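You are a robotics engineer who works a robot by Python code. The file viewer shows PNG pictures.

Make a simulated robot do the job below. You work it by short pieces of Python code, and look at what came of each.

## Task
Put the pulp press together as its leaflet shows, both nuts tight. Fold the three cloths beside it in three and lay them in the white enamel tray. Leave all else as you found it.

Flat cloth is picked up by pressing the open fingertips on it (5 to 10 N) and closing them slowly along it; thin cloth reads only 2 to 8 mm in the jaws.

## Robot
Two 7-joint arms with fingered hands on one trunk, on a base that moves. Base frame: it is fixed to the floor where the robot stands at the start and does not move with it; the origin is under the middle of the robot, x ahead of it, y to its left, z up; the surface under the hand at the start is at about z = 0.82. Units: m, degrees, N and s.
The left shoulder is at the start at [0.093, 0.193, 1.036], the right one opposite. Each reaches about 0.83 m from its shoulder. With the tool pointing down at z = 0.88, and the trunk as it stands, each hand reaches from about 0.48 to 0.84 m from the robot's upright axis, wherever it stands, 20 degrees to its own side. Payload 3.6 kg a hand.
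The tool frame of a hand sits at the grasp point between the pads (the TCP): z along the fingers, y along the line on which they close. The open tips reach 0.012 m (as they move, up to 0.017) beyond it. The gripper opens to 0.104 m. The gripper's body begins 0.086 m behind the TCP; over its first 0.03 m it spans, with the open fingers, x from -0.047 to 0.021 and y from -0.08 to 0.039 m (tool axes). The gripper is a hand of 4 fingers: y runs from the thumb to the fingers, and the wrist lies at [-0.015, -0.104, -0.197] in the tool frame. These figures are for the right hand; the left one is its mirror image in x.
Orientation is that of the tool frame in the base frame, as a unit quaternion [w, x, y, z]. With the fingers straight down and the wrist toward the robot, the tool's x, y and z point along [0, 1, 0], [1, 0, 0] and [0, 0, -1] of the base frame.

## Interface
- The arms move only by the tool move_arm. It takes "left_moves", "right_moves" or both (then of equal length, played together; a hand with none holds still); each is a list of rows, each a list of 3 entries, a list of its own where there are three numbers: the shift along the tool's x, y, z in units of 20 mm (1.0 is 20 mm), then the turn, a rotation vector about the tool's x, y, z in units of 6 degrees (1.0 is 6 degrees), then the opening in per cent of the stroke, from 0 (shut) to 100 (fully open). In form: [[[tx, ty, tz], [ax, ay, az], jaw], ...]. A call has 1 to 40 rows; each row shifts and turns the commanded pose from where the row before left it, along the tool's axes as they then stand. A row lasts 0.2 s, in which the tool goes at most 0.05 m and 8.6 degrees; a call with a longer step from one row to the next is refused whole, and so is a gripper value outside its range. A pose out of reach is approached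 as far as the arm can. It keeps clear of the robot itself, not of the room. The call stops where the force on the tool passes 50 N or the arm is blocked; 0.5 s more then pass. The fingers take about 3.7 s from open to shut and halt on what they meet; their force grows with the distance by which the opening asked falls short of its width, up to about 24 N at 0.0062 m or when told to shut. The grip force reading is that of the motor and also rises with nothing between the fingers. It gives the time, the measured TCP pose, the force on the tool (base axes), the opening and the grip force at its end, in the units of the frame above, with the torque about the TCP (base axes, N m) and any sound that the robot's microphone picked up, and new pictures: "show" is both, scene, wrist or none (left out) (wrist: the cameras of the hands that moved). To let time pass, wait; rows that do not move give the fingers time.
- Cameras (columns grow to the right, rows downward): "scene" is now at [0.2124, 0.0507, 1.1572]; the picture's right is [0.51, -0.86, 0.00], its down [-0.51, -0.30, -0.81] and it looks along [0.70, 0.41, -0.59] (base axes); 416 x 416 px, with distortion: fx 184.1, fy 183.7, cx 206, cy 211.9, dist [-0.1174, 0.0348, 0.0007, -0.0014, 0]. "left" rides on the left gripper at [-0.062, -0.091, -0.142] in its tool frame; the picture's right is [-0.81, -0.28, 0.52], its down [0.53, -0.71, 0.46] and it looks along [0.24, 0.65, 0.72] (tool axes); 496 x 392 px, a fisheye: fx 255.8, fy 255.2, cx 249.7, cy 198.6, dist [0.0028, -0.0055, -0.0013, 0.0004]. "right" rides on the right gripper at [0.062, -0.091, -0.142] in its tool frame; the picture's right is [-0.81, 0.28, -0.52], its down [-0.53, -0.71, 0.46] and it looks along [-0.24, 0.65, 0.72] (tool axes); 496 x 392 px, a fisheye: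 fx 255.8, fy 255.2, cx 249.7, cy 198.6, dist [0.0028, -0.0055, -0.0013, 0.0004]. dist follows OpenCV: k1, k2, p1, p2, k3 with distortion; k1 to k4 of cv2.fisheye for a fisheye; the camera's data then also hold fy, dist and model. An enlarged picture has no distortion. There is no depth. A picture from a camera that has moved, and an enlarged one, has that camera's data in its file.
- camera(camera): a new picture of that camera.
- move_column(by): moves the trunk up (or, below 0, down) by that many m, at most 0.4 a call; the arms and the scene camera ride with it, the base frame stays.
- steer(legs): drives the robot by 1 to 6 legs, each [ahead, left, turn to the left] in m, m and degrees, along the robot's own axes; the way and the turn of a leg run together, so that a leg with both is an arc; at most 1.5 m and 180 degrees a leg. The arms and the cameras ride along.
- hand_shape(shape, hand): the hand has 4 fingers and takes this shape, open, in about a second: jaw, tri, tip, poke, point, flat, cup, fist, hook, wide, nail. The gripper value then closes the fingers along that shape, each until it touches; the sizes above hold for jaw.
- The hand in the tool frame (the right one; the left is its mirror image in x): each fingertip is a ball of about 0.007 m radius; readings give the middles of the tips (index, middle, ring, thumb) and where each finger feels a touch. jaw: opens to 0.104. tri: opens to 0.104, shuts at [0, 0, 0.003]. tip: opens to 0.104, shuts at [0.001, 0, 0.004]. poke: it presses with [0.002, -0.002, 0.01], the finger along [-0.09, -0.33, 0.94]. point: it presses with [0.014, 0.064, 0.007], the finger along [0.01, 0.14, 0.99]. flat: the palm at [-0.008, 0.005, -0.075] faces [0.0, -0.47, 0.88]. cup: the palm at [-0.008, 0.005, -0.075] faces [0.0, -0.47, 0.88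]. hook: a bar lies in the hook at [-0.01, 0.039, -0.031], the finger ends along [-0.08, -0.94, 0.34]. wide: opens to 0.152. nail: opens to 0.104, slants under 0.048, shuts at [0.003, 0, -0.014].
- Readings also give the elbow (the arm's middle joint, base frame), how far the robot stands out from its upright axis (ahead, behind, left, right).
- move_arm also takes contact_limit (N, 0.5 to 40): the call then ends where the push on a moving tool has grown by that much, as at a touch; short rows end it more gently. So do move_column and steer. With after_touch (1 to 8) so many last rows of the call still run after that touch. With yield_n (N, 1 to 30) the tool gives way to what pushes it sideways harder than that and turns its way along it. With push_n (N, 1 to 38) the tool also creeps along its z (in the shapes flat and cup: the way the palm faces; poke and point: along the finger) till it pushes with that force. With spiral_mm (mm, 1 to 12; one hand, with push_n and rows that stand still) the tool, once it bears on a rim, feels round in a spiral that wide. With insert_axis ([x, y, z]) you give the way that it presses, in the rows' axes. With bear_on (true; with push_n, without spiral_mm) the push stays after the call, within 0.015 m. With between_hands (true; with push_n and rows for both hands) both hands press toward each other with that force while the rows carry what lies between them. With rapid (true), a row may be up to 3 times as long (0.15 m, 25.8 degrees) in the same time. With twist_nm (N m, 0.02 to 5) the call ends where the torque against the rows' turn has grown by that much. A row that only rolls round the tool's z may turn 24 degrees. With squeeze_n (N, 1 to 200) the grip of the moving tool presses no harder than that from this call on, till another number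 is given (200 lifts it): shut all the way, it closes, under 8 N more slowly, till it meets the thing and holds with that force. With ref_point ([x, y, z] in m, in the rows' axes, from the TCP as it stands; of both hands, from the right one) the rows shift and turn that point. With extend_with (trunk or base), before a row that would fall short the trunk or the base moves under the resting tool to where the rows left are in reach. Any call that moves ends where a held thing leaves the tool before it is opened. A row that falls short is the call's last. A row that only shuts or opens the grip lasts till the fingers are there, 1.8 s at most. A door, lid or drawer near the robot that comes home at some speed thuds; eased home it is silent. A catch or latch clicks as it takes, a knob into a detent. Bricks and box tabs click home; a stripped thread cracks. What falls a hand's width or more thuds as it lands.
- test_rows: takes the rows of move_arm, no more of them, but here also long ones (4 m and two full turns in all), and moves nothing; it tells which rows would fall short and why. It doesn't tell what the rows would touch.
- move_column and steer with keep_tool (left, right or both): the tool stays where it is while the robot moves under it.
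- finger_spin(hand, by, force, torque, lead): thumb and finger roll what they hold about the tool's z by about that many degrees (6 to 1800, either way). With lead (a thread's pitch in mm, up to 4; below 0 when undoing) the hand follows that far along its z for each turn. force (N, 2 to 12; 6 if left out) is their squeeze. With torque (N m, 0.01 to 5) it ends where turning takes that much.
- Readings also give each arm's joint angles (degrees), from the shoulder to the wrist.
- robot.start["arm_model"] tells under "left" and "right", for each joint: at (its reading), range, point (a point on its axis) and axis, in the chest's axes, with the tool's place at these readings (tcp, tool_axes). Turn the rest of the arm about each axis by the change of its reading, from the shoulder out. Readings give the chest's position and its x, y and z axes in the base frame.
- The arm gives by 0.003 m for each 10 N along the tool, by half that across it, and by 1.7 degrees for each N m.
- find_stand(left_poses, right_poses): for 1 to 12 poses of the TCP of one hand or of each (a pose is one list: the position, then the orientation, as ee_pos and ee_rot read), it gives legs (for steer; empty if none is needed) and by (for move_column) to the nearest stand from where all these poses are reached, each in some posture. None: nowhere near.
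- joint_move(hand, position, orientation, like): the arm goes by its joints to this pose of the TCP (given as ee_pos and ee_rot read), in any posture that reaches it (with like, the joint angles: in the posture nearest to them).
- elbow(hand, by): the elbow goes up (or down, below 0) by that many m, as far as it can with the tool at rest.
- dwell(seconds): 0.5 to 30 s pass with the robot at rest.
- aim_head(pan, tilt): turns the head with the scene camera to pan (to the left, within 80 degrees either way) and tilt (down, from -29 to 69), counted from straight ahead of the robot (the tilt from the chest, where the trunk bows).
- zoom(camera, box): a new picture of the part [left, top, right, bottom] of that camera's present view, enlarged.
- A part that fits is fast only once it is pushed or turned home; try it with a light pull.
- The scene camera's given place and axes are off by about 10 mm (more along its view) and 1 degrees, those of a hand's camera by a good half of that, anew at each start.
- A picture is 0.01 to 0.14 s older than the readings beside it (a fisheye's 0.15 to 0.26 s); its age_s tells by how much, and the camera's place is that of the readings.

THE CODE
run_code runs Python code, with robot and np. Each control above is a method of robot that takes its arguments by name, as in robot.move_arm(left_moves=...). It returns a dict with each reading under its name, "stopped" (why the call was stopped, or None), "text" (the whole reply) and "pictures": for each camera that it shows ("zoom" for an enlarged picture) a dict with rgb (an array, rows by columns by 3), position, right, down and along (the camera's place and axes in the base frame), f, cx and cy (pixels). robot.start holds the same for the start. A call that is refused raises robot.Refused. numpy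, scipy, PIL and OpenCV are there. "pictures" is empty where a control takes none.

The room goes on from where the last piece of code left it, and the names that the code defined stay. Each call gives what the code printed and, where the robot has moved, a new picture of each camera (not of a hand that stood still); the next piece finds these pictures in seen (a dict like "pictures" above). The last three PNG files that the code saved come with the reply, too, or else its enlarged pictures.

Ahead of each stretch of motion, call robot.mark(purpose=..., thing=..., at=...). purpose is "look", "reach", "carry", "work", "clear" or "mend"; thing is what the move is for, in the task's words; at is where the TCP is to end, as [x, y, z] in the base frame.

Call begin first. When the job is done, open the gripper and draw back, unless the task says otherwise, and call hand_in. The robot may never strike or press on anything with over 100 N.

Request:
begin()

```text
The code runs in /workdir/runs/start0.
time_s: 0.0
left_ee_pos: [0.4955, 0.3055, 1.0324]
left_ee_rot: [0.0, 0.706, 0.708, -0.001]
left_ft_force: [0.0, 0.0, 0.0]
left_ft_torque: [0.0, 0.0, 0.0]
left_finger_gap: 0.1038
left_grip_force: 0.0
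left_shape: jaw
left_fingertips: [[-0.0054, 0.0582, 0.0024], [0.0113, 0.0593, 0.0043], [0.0278, 0.0599, 0.0], [0.0001, -0.0581, 0.0018]]
left_joint angles: [127.2, 70.0, -52.0, 113.6, 80.9, -98.1, 39.1]
left_elbow: [0.221, 0.478, 1.057]
right_ee_pos: [0.4879, -0.068, 1.0516]
right_ee_rot: [0.0, 0.707, 0.707, 0.0]
right_ft_force: [0.0, 0.0, 0.0]
right_ft_torque: [0.0, 0.0, 0.0]
right_finger_gap: 0.1038
right_grip_force: 0.0
right_shape: jaw
right_fingertips: [[0.0057, 0.0577, 0.0036], [-0.011, 0.0589, 0.0039], [-0.0276, 0.059, -0.0003], [-0.0001, -0.0587, 0.0019]]
right_joint angles: [153.2, 36.3, -79.2, 114.0, -95.3, 97.6, -103.4]
right_elbow: [0.329, -0.354, 1.163]
trunk travel left (down, up): [-0.264, 0.272]
robot x, y, heading: [0.0009, 0.0028, 0.1]
stands out: [0.57, 0.29, 0.55, 0.42]
chest position: [0.077, -0.0, 1.0478]
chest axes: [[0.8085, 0.0, -0.5886], [0.0, 1.0, 0.0], [0.5886, 0.0, 0.8085]]
head pan, tilt: [30.6, 36.1]
at 0 s; pictures: scene, right, left
```

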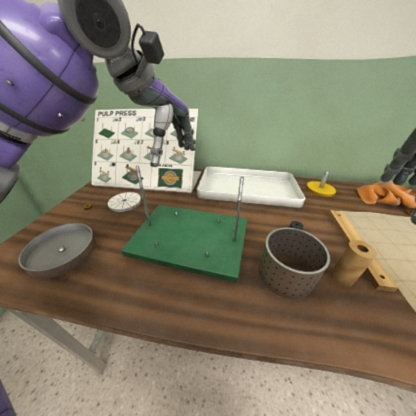

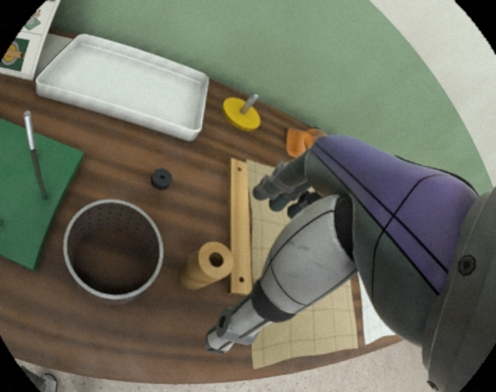

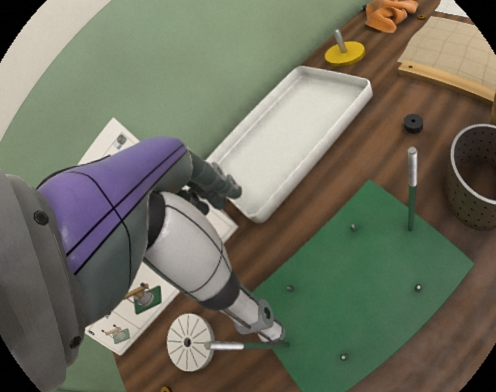

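```python
from PIL import Image
import cv2, json
print(robot.start.keys())
print(robot.start['arm_model'])
p=robot.start['pictures']
for k in p: print(k,{a:b for a,b in p[k].items() if a!='rgb'})
z=robot.zoom(camera='scene',box=[85,100,205,200])
print(z['pictures']['zoom']['rgb'].shape,{a:b for a,b in z['pictures']['zoom'].items() if a!='rgb'})
```

```text
dict_keys(['stopped', 'text', 'time_s', 'left_ee_pos', 'left_ee_rot', 'left_ft_force', 'left_ft_torque', 'left_finger_gap', 'left_grip_force', 'left_shape', 'left_fingertips', 'left_joint angles', 'left_elbow', 'right_ee_pos', 'right_ee_rot', 'right_ft_force', 'right_ft_torque', 'right_finger_gap', 'right_grip_force', 'right_shape', 'right_fingertips', 'right_joint angles', 'right_elbow', 'trunk travel left (down, up)', 'robot x, y, heading', 'stands out', 'chest position', 'chest axes', 'head pan, tilt', 'pictures', 'arm_model'])
{'left': {'at': [127.24, 70.04, -52.01, 113.62, 80.95, -98.1, 39.09], 'range': [[-66.0, 170.0], [-23.0, 147.0], [-147.0, 147.0], [2.0, 144.0], [-164.0, 164.0], [-115.0, 115.0], [-172.0, 172.0]], 'point': [[0.02, 0.1246, 0.0], [0.02, 0.1926, 0.0], [0.0454, 0.2806, 0.0193], [0.1111, 0.478, 0.0918], [0.1292, 0.4426, 0.1799], [0.1469, 0.3206, 0.332], [0.1995, 0.3206, 0.3159]], 'axis': [[0.0, -1.0, 0.0], [-0.6051, 0.0, 0.7961], [-0.2717, -0.94, -0.2065], [0.9375, -0.2101, -0.2773], [-0.0902, 0.6231, -0.777], [-0.1843, -0.7771, -0.6018], [-0.9563, 0.0002, 0.2925]], 'slides': [False, False, False, False, False, False, False], 'tcp': [0.3473, 0.3055, 0.2338], 'tool_axes': [[-0.0002, 1.0, -0.0015], [0.8091, 0.0011, 0.5876], [0.5876, -0.0011, -0.8091]]}, 'right': {'at': [153.22, 36.32, -79.24, 114.04, -95.32, 97.63, -103.42], 'range': [[-66.0, 170.0], [-23.0, 147.0], [-147.0, 147.0], [2.0, 144.0], [-164.0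, 164.0], [-115.0, 115.0], [-172.0, 172.0]], 'point': [[0.02, -0.1246, 0.0], [0.02, -0.1926, 0.0], [0.054, -0.2481, 0.0673], [0.136, -0.3543, 0.242], [0.1412, -0.2719, 0.2922], [0.1294, -0.083, 0.3427], [0.182, -0.083, 0.3268]], 'axis': [[0.0, -1.0, 0.0], [0.8928, 0.0, -0.4505], [0.363, -0.5924, 0.7193], [-0.9269, -0.1505, 0.3438], [-0.0607, 0.9641, 0.2584], [-0.2828, 0.2316, -0.9308], [0.9568, 0.0004, -0.2906]], 'slides': [False, False, False, False, False, False, False], 'tcp': [0.33, -0.068, 0.2449], 'tool_axes': [[-0.0005, 1.0, -0.0004], [0.8079, 0.0006, 0.5893], [0.5893, 0.0, -0.8079]]}}
scene {'position': array([0.2124, 0.0507, 1.1572]), 'right': array([ 0.5089, -0.8608,  0.    ]), 'down': array([-0.5066, -0.2995, -0.8085]), 'along': array([ 0.6959,  0.4114, -0.5886]), 'f': 184.1, 'cx': 206.0, 'cy': 211.9, 'fy': 183.7, 'dist': array([-0.1174,  0.0348,  0.0007, -0.0014,  0.    ]), 'model': 'radial', 'age_s': 0.047}
right {'position': array([ 0.3972, -0.0051,  1.194 ]), 'right': array([ 0.2749, -0.8104,  0.5175]), 'down': array([-0.7131, -0.5328, -0.4557]), 'along': array([ 0.645 , -0.2437, -0.7242]), 'f': 255.8, 'cx': 249.7, 'cy': 198.6, 'fy': 255.2, 'dist': array([ 0.0028, -0.0055, -0.0013,  0.0004]), 'model': 'fisheye', 'age_s': 0.185}
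left {'position': array([0.405 , 0.2432, 1.1754]), 'right': array([-0.2754, -0.8111, -0.516 ]), 'down': array([-0.7143,  0.5319, -0.4548]), 'along': array([ 0.6435,  0.2432, -0.7258]), 'f': 255.8, 'cx': 249.7, 'cy': 198.6, 'fy': 255.2, 'dist': array([ 0.0028, -0.0055, -0.0013,  0.0004]), 'model': 'fisheye', 'age_s': 0.229}
(416, 416, 3) {'position': array([0.2124, 0.0507, 1.1572]), 'right': array([ 0.5089, -0.8608,  0.    ]), 'down': array([-0.5066, -0.2995, -0.8085]), 'along': array([ 0.6959,  0.4114, -0.5886]), 'f': 588.2, 'cx': 418.8, 'cy': 421.7, 'age_s': 0.047}
at 0 s; pictures: 002_zoom.png
```

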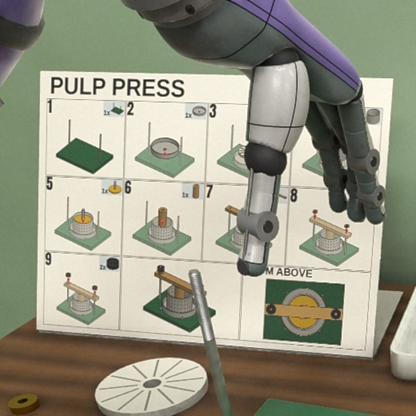

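```python
def Z(cam,box,name=None,size=None):
    z=robot.zoom(camera=cam,box=[int(b) for b in box])['pictures']['zoom']
    if name:
        im=Image.fromarray(z['rgb'])
        if size: im=im.resize((size,int(size*im.height/im.width)),Image.LANCZOS)
        im.save(name)
    return z
def tile(zs,name,cols=2,scale=1):
    ims=[z['rgb'] if isinstance(z,dict) else z for z in zs]
    h=max(i.shape[0] for i in ims);w=max(i.shape[1] for i in ims)
    rows=(len(ims)+cols-1)//cols
    out=np.zeros((rows*h,cols*w,3),np.uint8)
    for n,i in enumerate(ims):
        r,c=divmod(n,cols); out[r*h:r*h+i.shape[0],c*w:c*w+i.shape[1]]=i
    im=Image.fromarray(out)
    if scale!=1: im=im.resize((int(im.width*scale),int(im.height*scale)),Image.LANCZOS)
    im.save(name)
zs=[Z('scene',b) for b in ([90,112,146,168],[140,112,200,172],[88,140,146,198],[140,140,200,200])]
tile(zs,'a.png',2,1.5)
zs=[Z('left',b) for b in ([80,110,200,230],[80,250,200,370])]+[Z('right',[0,0,90,90])]
tile(zs,'b.png',3,1.2)
```

```text
at 0 s; pictures: a.png, b.png
```

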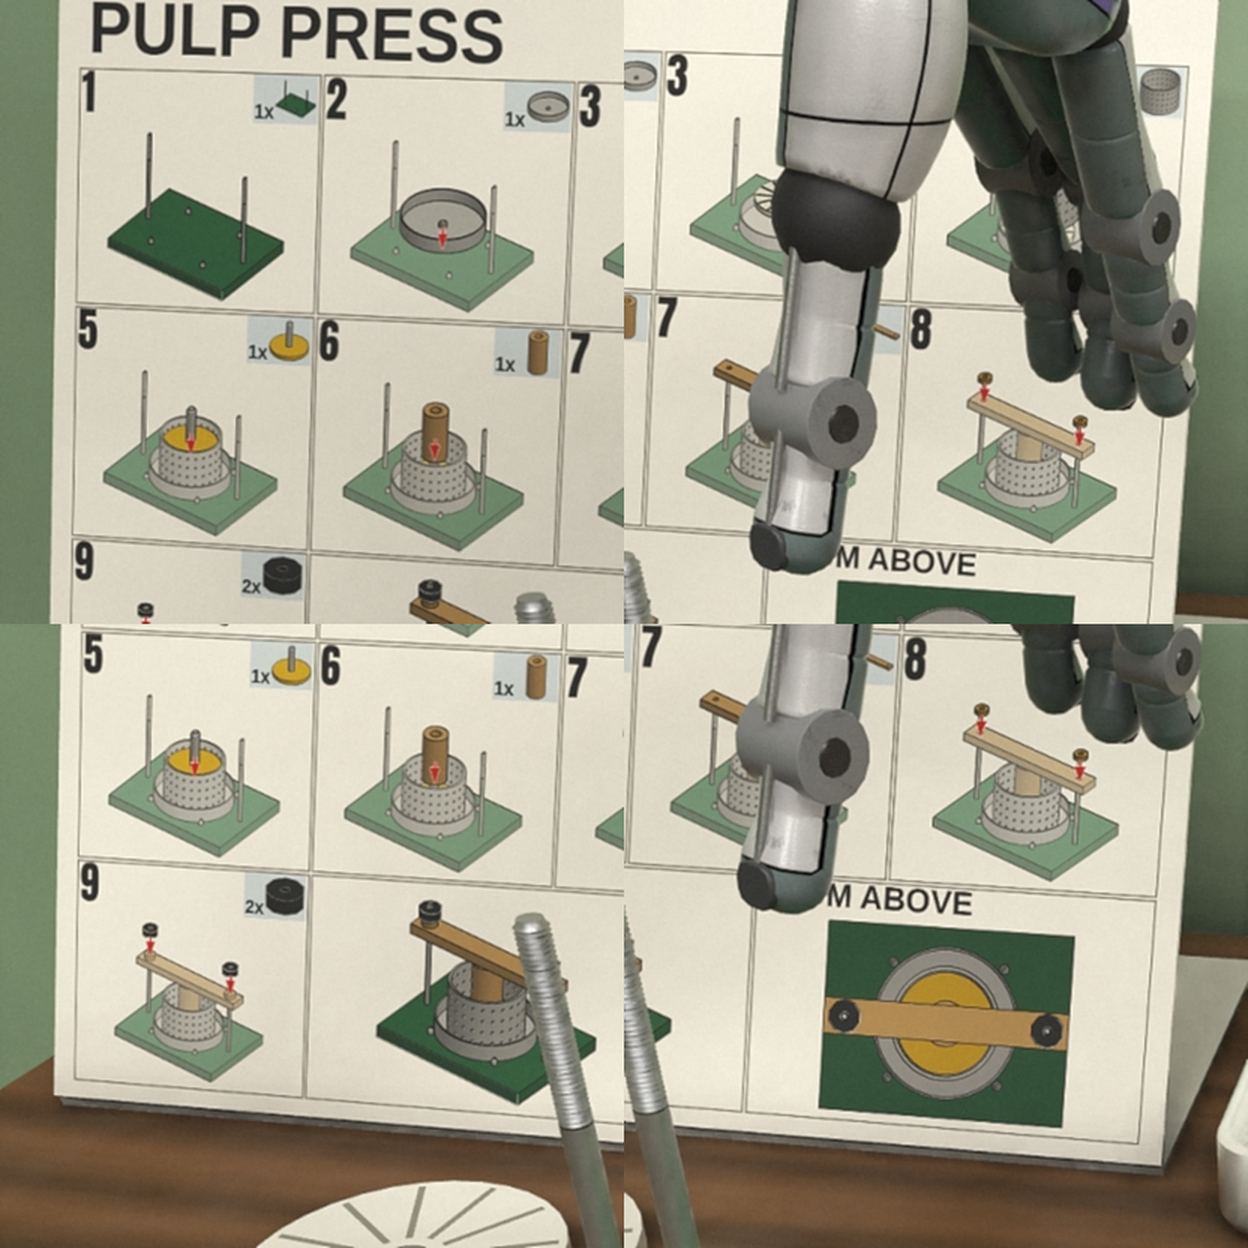

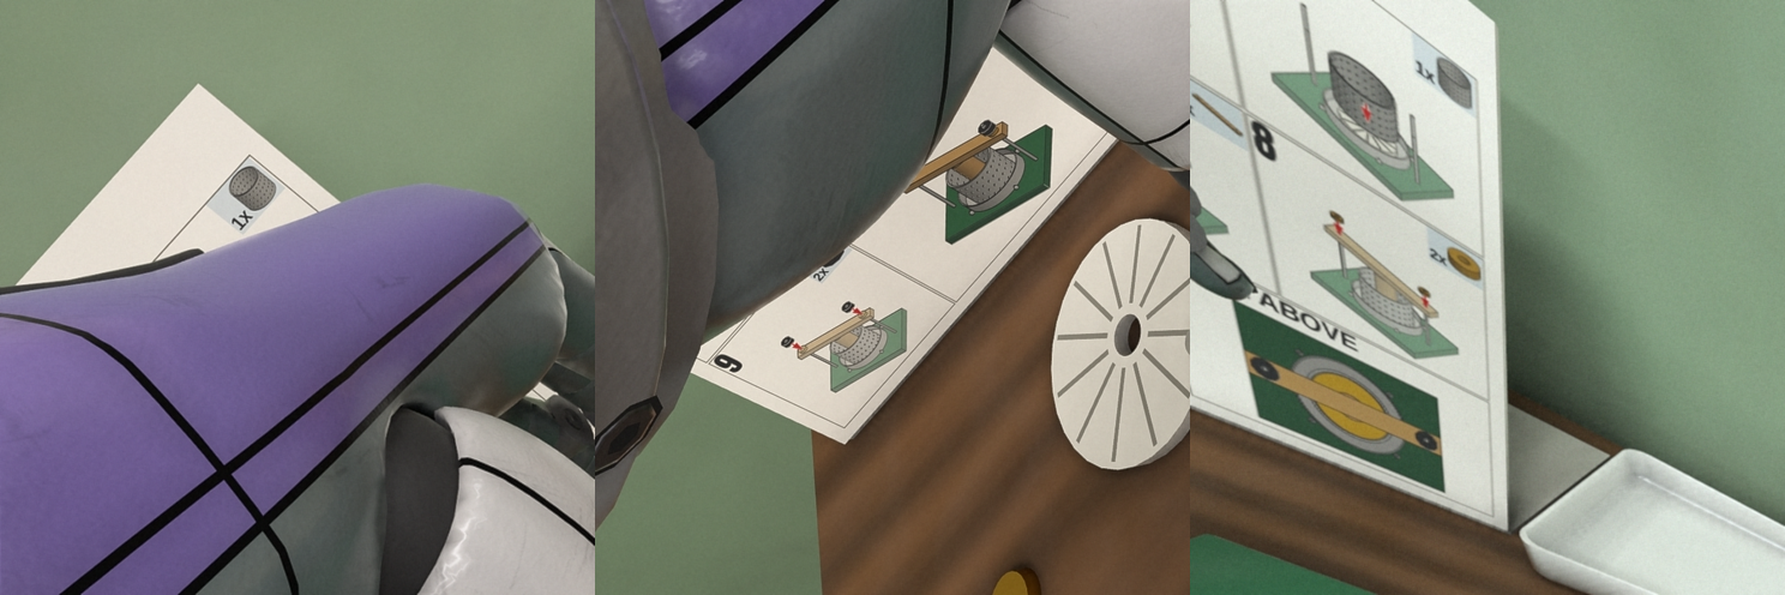

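```python
S0=robot.start['pictures']
zs0=[Z('scene',b) for b in ([10,190,130,310],[110,165,260,315],[250,195,370,315],[300,150,416,266])]
tile(zs0,'a.png',2,1.5)
zr0=[Z('right',b) for b in ([50,160,200,310],[160,140,330,310],[200,80,340,220],[220,240,400,392])]
tile(zr0,'b.png',2,1.3)
zl0=[Z('left',b) for b in ([320,0,496,176],[360,90,496,226],[250,160,490,392],[140,280,300,392])]
tile(zl0,'c.png',2,1.3)
```

```text
at 0 s; pictures: a.png, b.png, c.png
```

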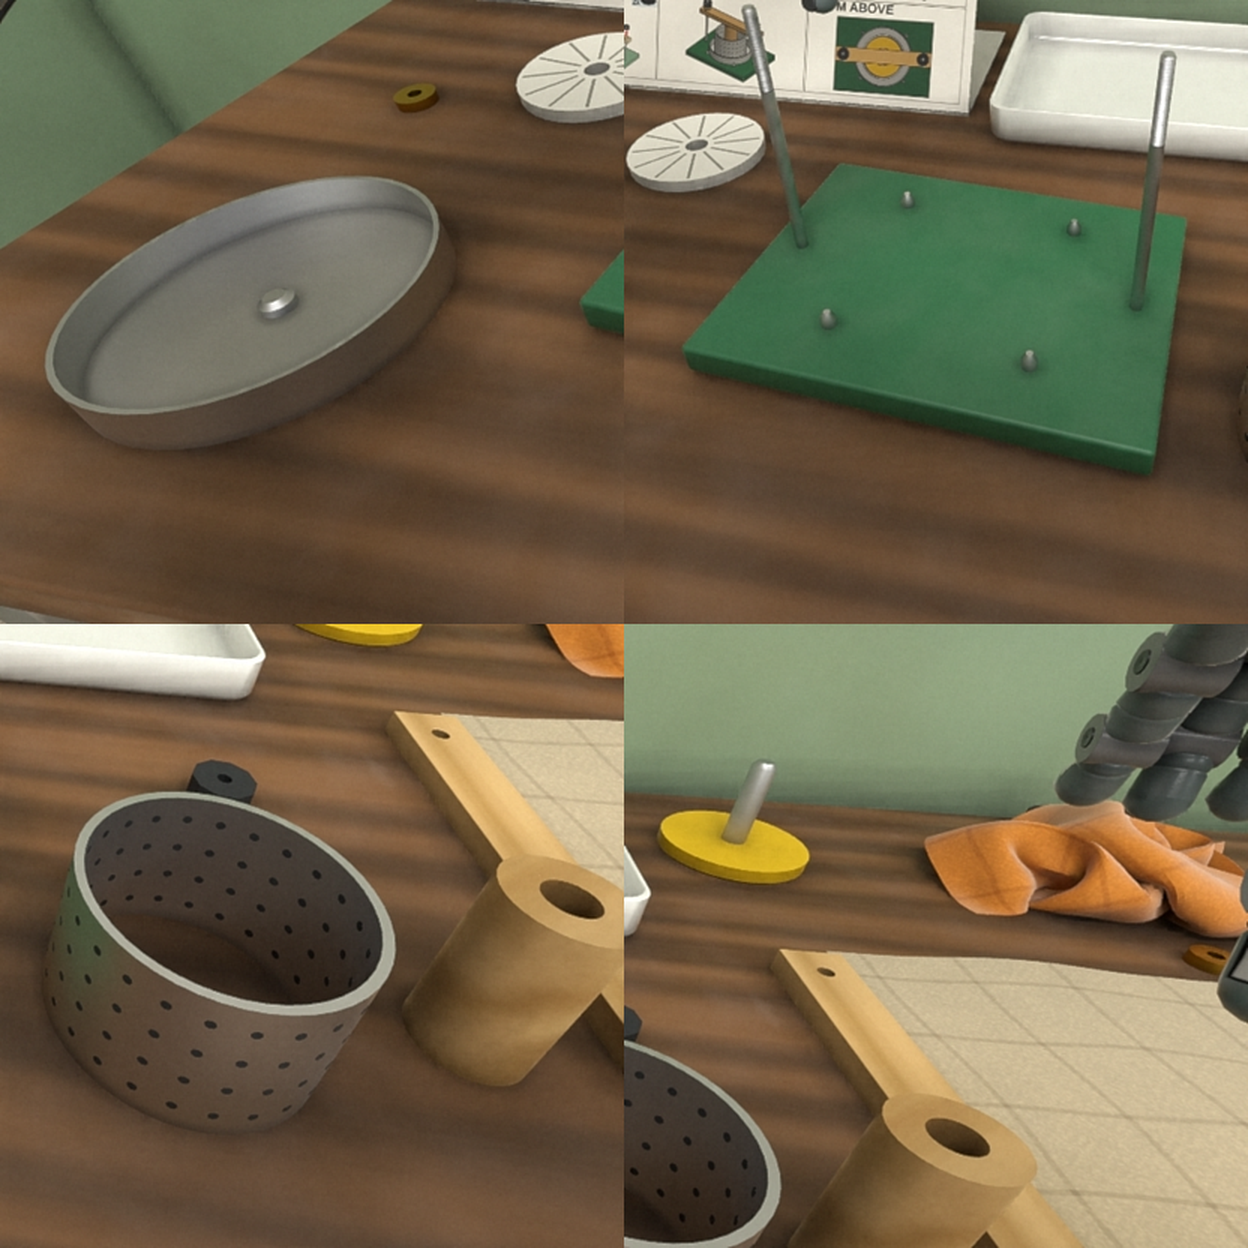

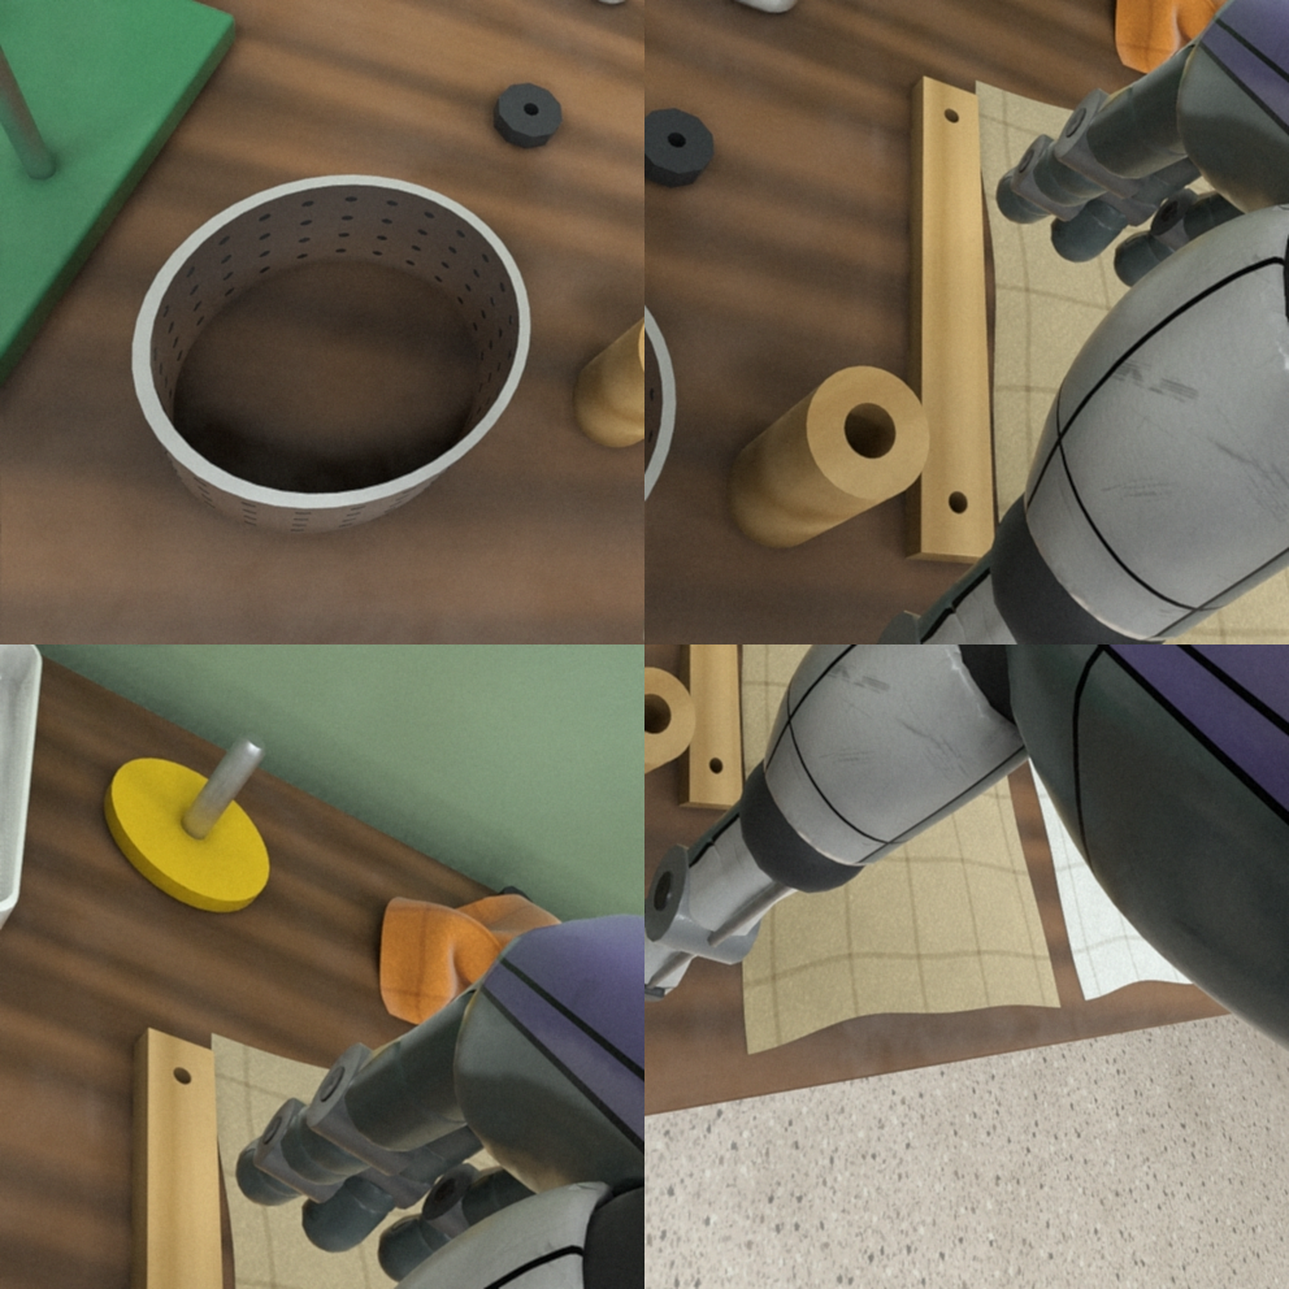

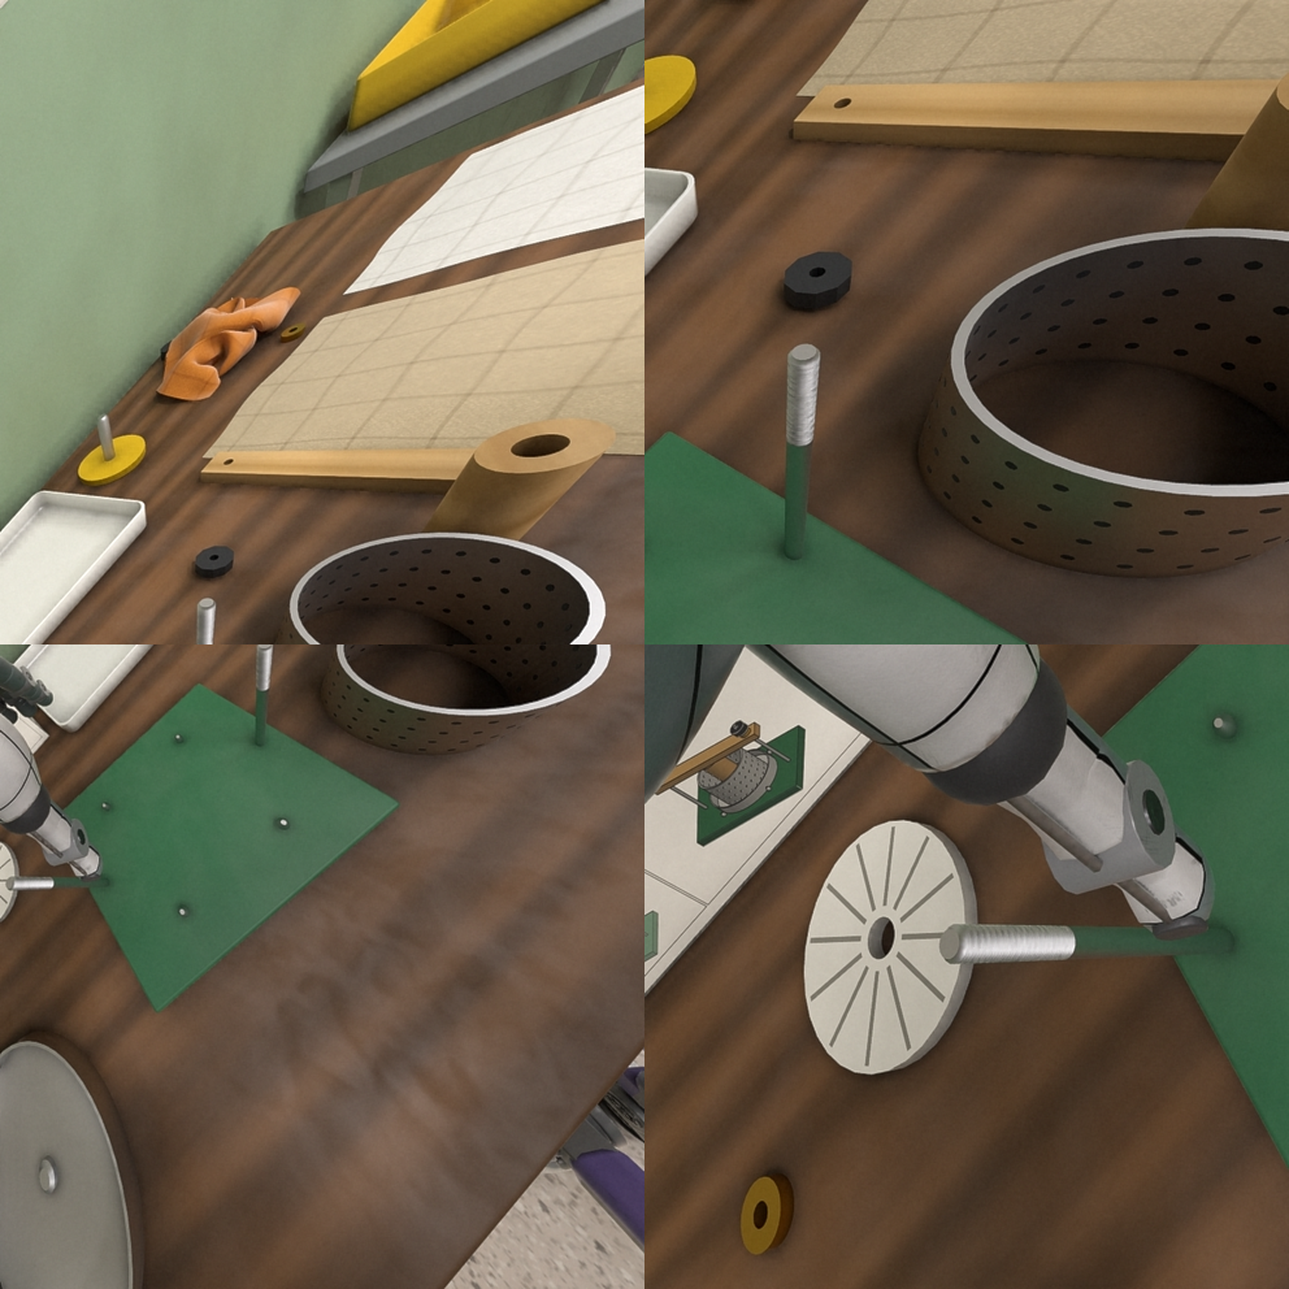

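```python
def scan(cam,W,H,step,size):
    out=[]
    for y in range(0,H-size+step,step):
        for x in range(0,W-size+step,step):
            x0=min(x,W-size); y0=min(y,H-size)
            try:
                z=robot.zoom(camera=cam,box=[x0,y0,x0+size,y0+size])['pictures']['zoom']
                z['box']=(x0,y0,x0+size,y0+size)
                out.append(z)
            except Exception as e: print(cam,x0,y0,e)
    return out
import time
t=time.time()
SC0=scan('scene',416,416,80,96)
print(time.time()-t,len(SC0))
RC0=scan('right',496,392,100,116)
LC0=scan('left',496,392,100,116)
print(time.time()-t)
for k in ('position','right','down','along','f','cx','cy'): print(k,RC0[0][k],RC0[7][k])
robot.mark(purpose='look',thing='the three cloths',at=[0.4879,-0.068,1.0516])
r=robot.aim_head(pan=-32,tilt=42)
print(r['text'])
Image.fromarray(r['pictures']['scene']['rgb']).resize((1000,1000),Image.LANCZOS).save('a.png')
```

```text
18.160444974899292 25
55.82216119766235
position [ 0.3972 -0.0051  1.194 ] [ 0.3972 -0.0051  1.194 ]
right [ 0.2749 -0.8104  0.5175] [ 0.2749 -0.8104  0.5175]
down [-0.7131 -0.5328 -0.4557] [-0.7131 -0.5328 -0.4557]
along [ 0.645  -0.2437 -0.7242] [ 0.645  -0.2437 -0.7242]
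f 279.8 1019.3
cx 599.8 211.1
cy 599.8 424.5
time_s: 1.7
left_ee_pos: [0.4955, 0.3055, 1.0324]
left_ee_rot: [0.0, 0.706, 0.708, -0.001]
left_ft_force: [0.0, 0.0, 0.0]
left_ft_torque: [0.0, 0.0, 0.0]
left_finger_gap: 0.1038
left_grip_force: 0.1
left_shape: jaw
left_fingertips: [[-0.0054, 0.0582, 0.0024], [0.0113, 0.0593, 0.0043], [0.0278, 0.0599, 0.0], [0.0001, -0.0581, 0.0018]]
left_joint angles: [127.2, 70.0, -52.0, 113.6, 80.9, -98.1, 39.1]
left_elbow: [0.221, 0.478, 1.057]
right_ee_pos: [0.4879, -0.068, 1.0516]
right_ee_rot: [0.001, 0.707, 0.707, 0.001]
right_ft_force: [-0.1, 0.0, 0.0]
right_ft_torque: [-0.01, -0.01, 0.0]
right_finger_gap: 0.1038
right_grip_force: 0.0
right_shape: jaw
right_fingertips: [[0.0057, 0.0577, 0.0036], [-0.011, 0.0589, 0.0039], [-0.0276, 0.059, -0.0003], [-0.0001, -0.0587, 0.0019]]
right_joint angles: [153.2, 36.3, -79.2, 114.0, -95.3, 97.6, -103.4]
right_elbow: [0.329, -0.354, 1.163]
trunk travel left (down, up): [-0.264, 0.272]
robot x, y, heading: [0.0009, 0.0028, 0.1]
stands out: [0.57, 0.29, 0.55, 0.42]
chest position: [0.077, -0.0, 1.0478]
chest axes: [[0.8085, 0.0, -0.5886], [0.0, 1.0, 0.0], [0.5886, 0.0, 0.8085]]
head pan, tilt: [-31.9, 41.9]
at 2 s; pictures: scene, a.png
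```

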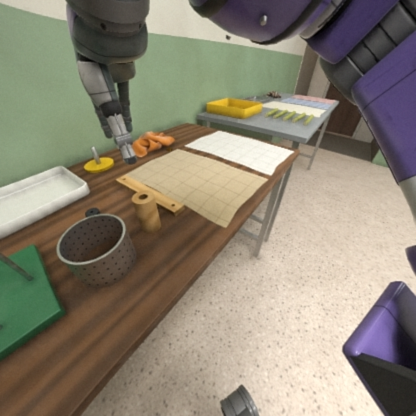

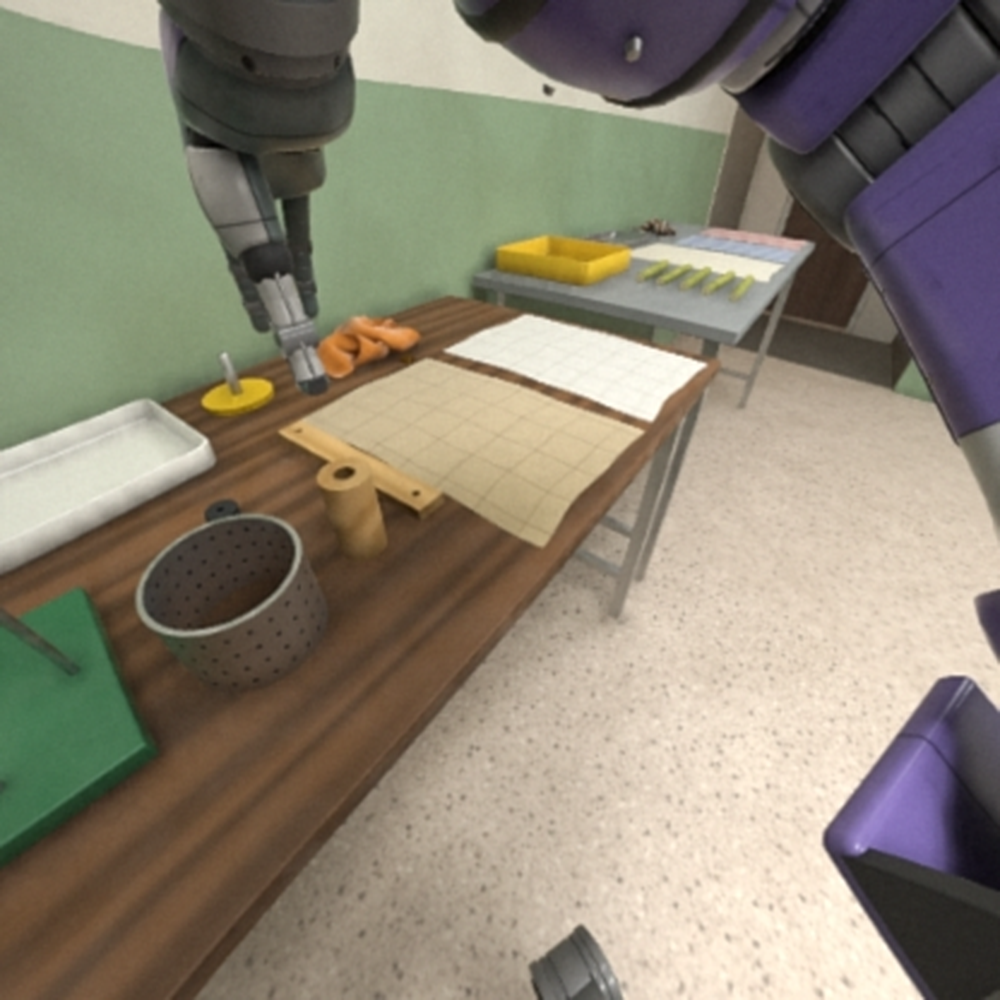

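```python
S1=r['pictures']['scene']
zs1=[Z('scene',b) for b in ([120,110,190,180],[110,110,310,310],[190,60,350,220],[170,115,300,245])]
tile(zs1,'a.png',2,1.6)
SC1=scan('scene',416,416,80,96)
print({a:b for a,b in S1.items() if a!='rgb'})
```

```text
{'position': array([ 0.2072, -0.0501,  1.1472]), 'right': array([-0.5281, -0.8492,  0.    ]), 'down': array([-0.5673,  0.3528, -0.7441]), 'along': array([ 0.6318, -0.393 , -0.6681]), 'f': 184.1, 'cx': 206.0, 'cy': 211.9, 'fy': 183.7, 'dist': array([-0.1174,  0.0348,  0.0007, -0.0014,  0.    ]), 'model': 'radial', 'age_s': 0.035}
at 2 s; pictures: a.png
```

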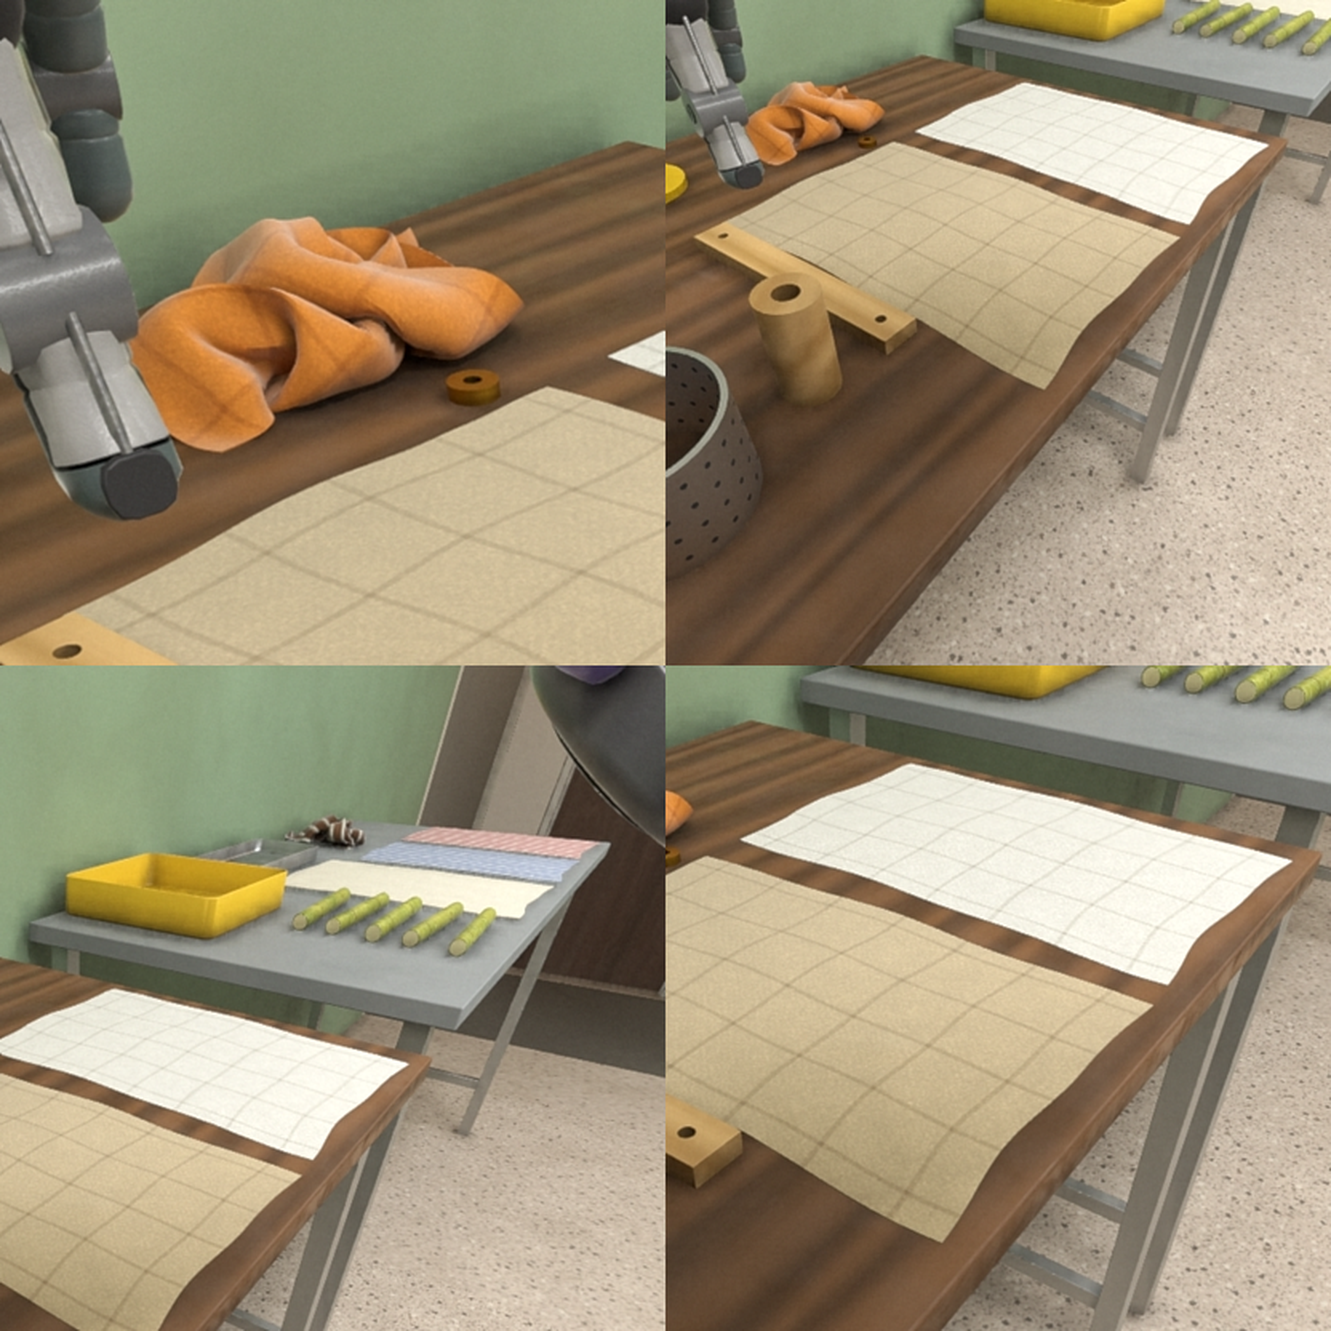

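```python
from scipy.spatial.transform import Rotation as Rot
from scipy.optimize import least_squares
def Rc(c): return np.array([c['right'],c['down'],c['along']],float)
def proj(c,P):
    P=np.atleast_2d(np.array(P,float)); q=(P-np.array(c['position']))@Rc(c).T
    fx=c['f']; fy=c.get('fy',fx); m=c.get('model')
    z=q[:,2]
    if m=='fisheye':
        rr=np.hypot(q[:,0],q[:,1])+1e-12; th=np.arctan2(rr,z); k=c['dist']
        td=th*(1+k[0]*th**2+k[1]*th**4+k[2]*th**6+k[3]*th**8)
        x=td*q[:,0]/rr;y=td*q[:,1]/rr
    else:
        zz=np.where(z>1e-6,z,np.nan)
        x=q[:,0]/zz;y=q[:,1]/zz
        if m=='radial':
            k1,k2,p1,p2,k3=c['dist']; r2=x*x+y*y; f=1+k1*r2+k2*r2**2+k3*r2**3
            x,y=x*f+2*p1*x*y+p2*(r2+2*x*x), y*f+p1*(r2+2*y*y)+2*p2*x*y
    return np.c_[fx*x+c['cx'],fy*y+c['cy']]
def ray(c,uv):
    uv=np.atleast_2d(np.array(uv,float)); fx=c['f']; fy=c.get('fy',fx); m=c.get('model')
    K=np.array([[fx,0,c['cx']],[0,fy,c['cy']],[0,0,1.]])
    if m=='fisheye':
        x=(uv[:,0]-c['cx'])/fx;y=(uv[:,1]-c['cy'])/fy; td=np.hypot(x,y)+1e-12; th=td.copy();k=c['dist']
        for _ in range(20): th=td/(1+k[0]*th**2+k[1]*th**4+k[2]*th**6+k[3]*th**8)
        d=np.c_[np.sin(th)*x/td,np.sin(th)*y/td,np.cos(th)]
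    else:
        if m=='radial':
            p=cv2.undistortPointsIter(uv[:,None,:],K,np.array(c['dist'],float),None,None,(3,100,1e-9))[:,0]
        else: p=np.c_[(uv[:,0]-c['cx'])/fx,(uv[:,1]-c['cy'])/fy]
        d=np.c_[p,np.ones(len(p))]
    d=d@Rc(c); return d/np.linalg.norm(d,axis=1)[:,None]
def onz(c,uv,z):
    d=ray(c,uv); o=np.array(c['position']); P=o+d*((z-o[2])/d[:,2])[:,None]
    return P[0] if len(P)==1 else P
def tri(obs):
    A=np.zeros((3,3));b=np.zeros(3);L=[]
    for c,uv in obs:
        d=ray(c,uv)[0];o=np.array(c['position']);M=np.eye(3)-np.outer(d,d);A+=M;b+=M@o;L.append((M,o))
    P=np.linalg.solve(A,b); return P,[round(float(np.linalg.norm(M@(P-o))),4) for M,o in L]
def ortho(cs,xr,yr,z,res,name=None,grid=0.05,ret=False):
    if isinstance(cs,dict): cs=[cs]
    xs=np.arange(xr[1],xr[0],-res); ys=np.arange(yr[1],yr[0],-res)
    X,Y=np.meshgrid(xs,ys,indexing='ij'); P=np.c_[X.ravel(),Y.ravel(),np.full(X.size,z)]
    out=np.zeros(X.shape+(3,),np.uint8); best=np.full(X.shape,-1.)
    for c in cs:
        uv=np.nan_to_num(proj(c,P),nan=-99).reshape(X.shape+(2,)).astype(np.float32)
        H,W=c['rgb'].shape[:2]
        m=np.minimum(np.minimum(uv[...,0],W-1-uv[...,0]),np.minimum(uv[...,1],H-1-uv[...,1]))
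        ok=(m>0)&(m>best)
        if not ok.any(): continue
        im=cv2.remap(c['rgb'],np.clip(uv[...,0],-99,9999),np.clip(uv[...,1],-99,9999),cv2.INTER_CUBIC)
        out[ok]=im[ok]; best[ok]=m[ok]
    raw=out.copy()
    if grid:
        ov=out.copy()
        for x in np.arange(np.ceil(xr[0]/grid)*grid,xr[1],grid):
            v=int(round((xr[1]-x)/res)); cv2.line(ov,(0,v),(out.shape[1],v),(0,255,255),1)
        for y in np.arange(np.ceil(yr[0]/grid)*grid,yr[1],grid):
            u=int(round((yr[1]-y)/res)); cv2.line(ov,(u,0),(u,out.shape[0]),(0,255,255),1)
        out=cv2.addWeighted(ov,0.3,out,0.7,0)
        for x in np.arange(np.ceil(xr[0]/grid)*grid,xr[1],grid):
            v=int(round((xr[1]-x)/res)); cv2.putText(out,'%.3g'%round(x,4),(2,v-2),0,0.4,(255,255,0),1)
        for y in np.arange(np.ceil(yr[0]/grid)*grid,yr[1],grid):
            u=int(round((yr[1]-y)/res)); cv2.putText(out,'%.3g'%round(y,4),(u+2,12),0,0.4,(255,255,0),1)
    if name: Image.fromarray(out).save(name)
    return raw if ret else out
o=ortho(SC0,(0.25,0.95),(-0.4,0.85),0.82,0.0008,'a.png')
o=ortho(SC1,(0.25,0.95),(-0.9,0.35),0.82,0.0008,'b.png')
o=ortho(RC0,(0.25,0.95),(-0.75,0.5),0.82,0.0008,'c.png')
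```

```text
at 2 s; pictures: a.png, b.png, c.png
```

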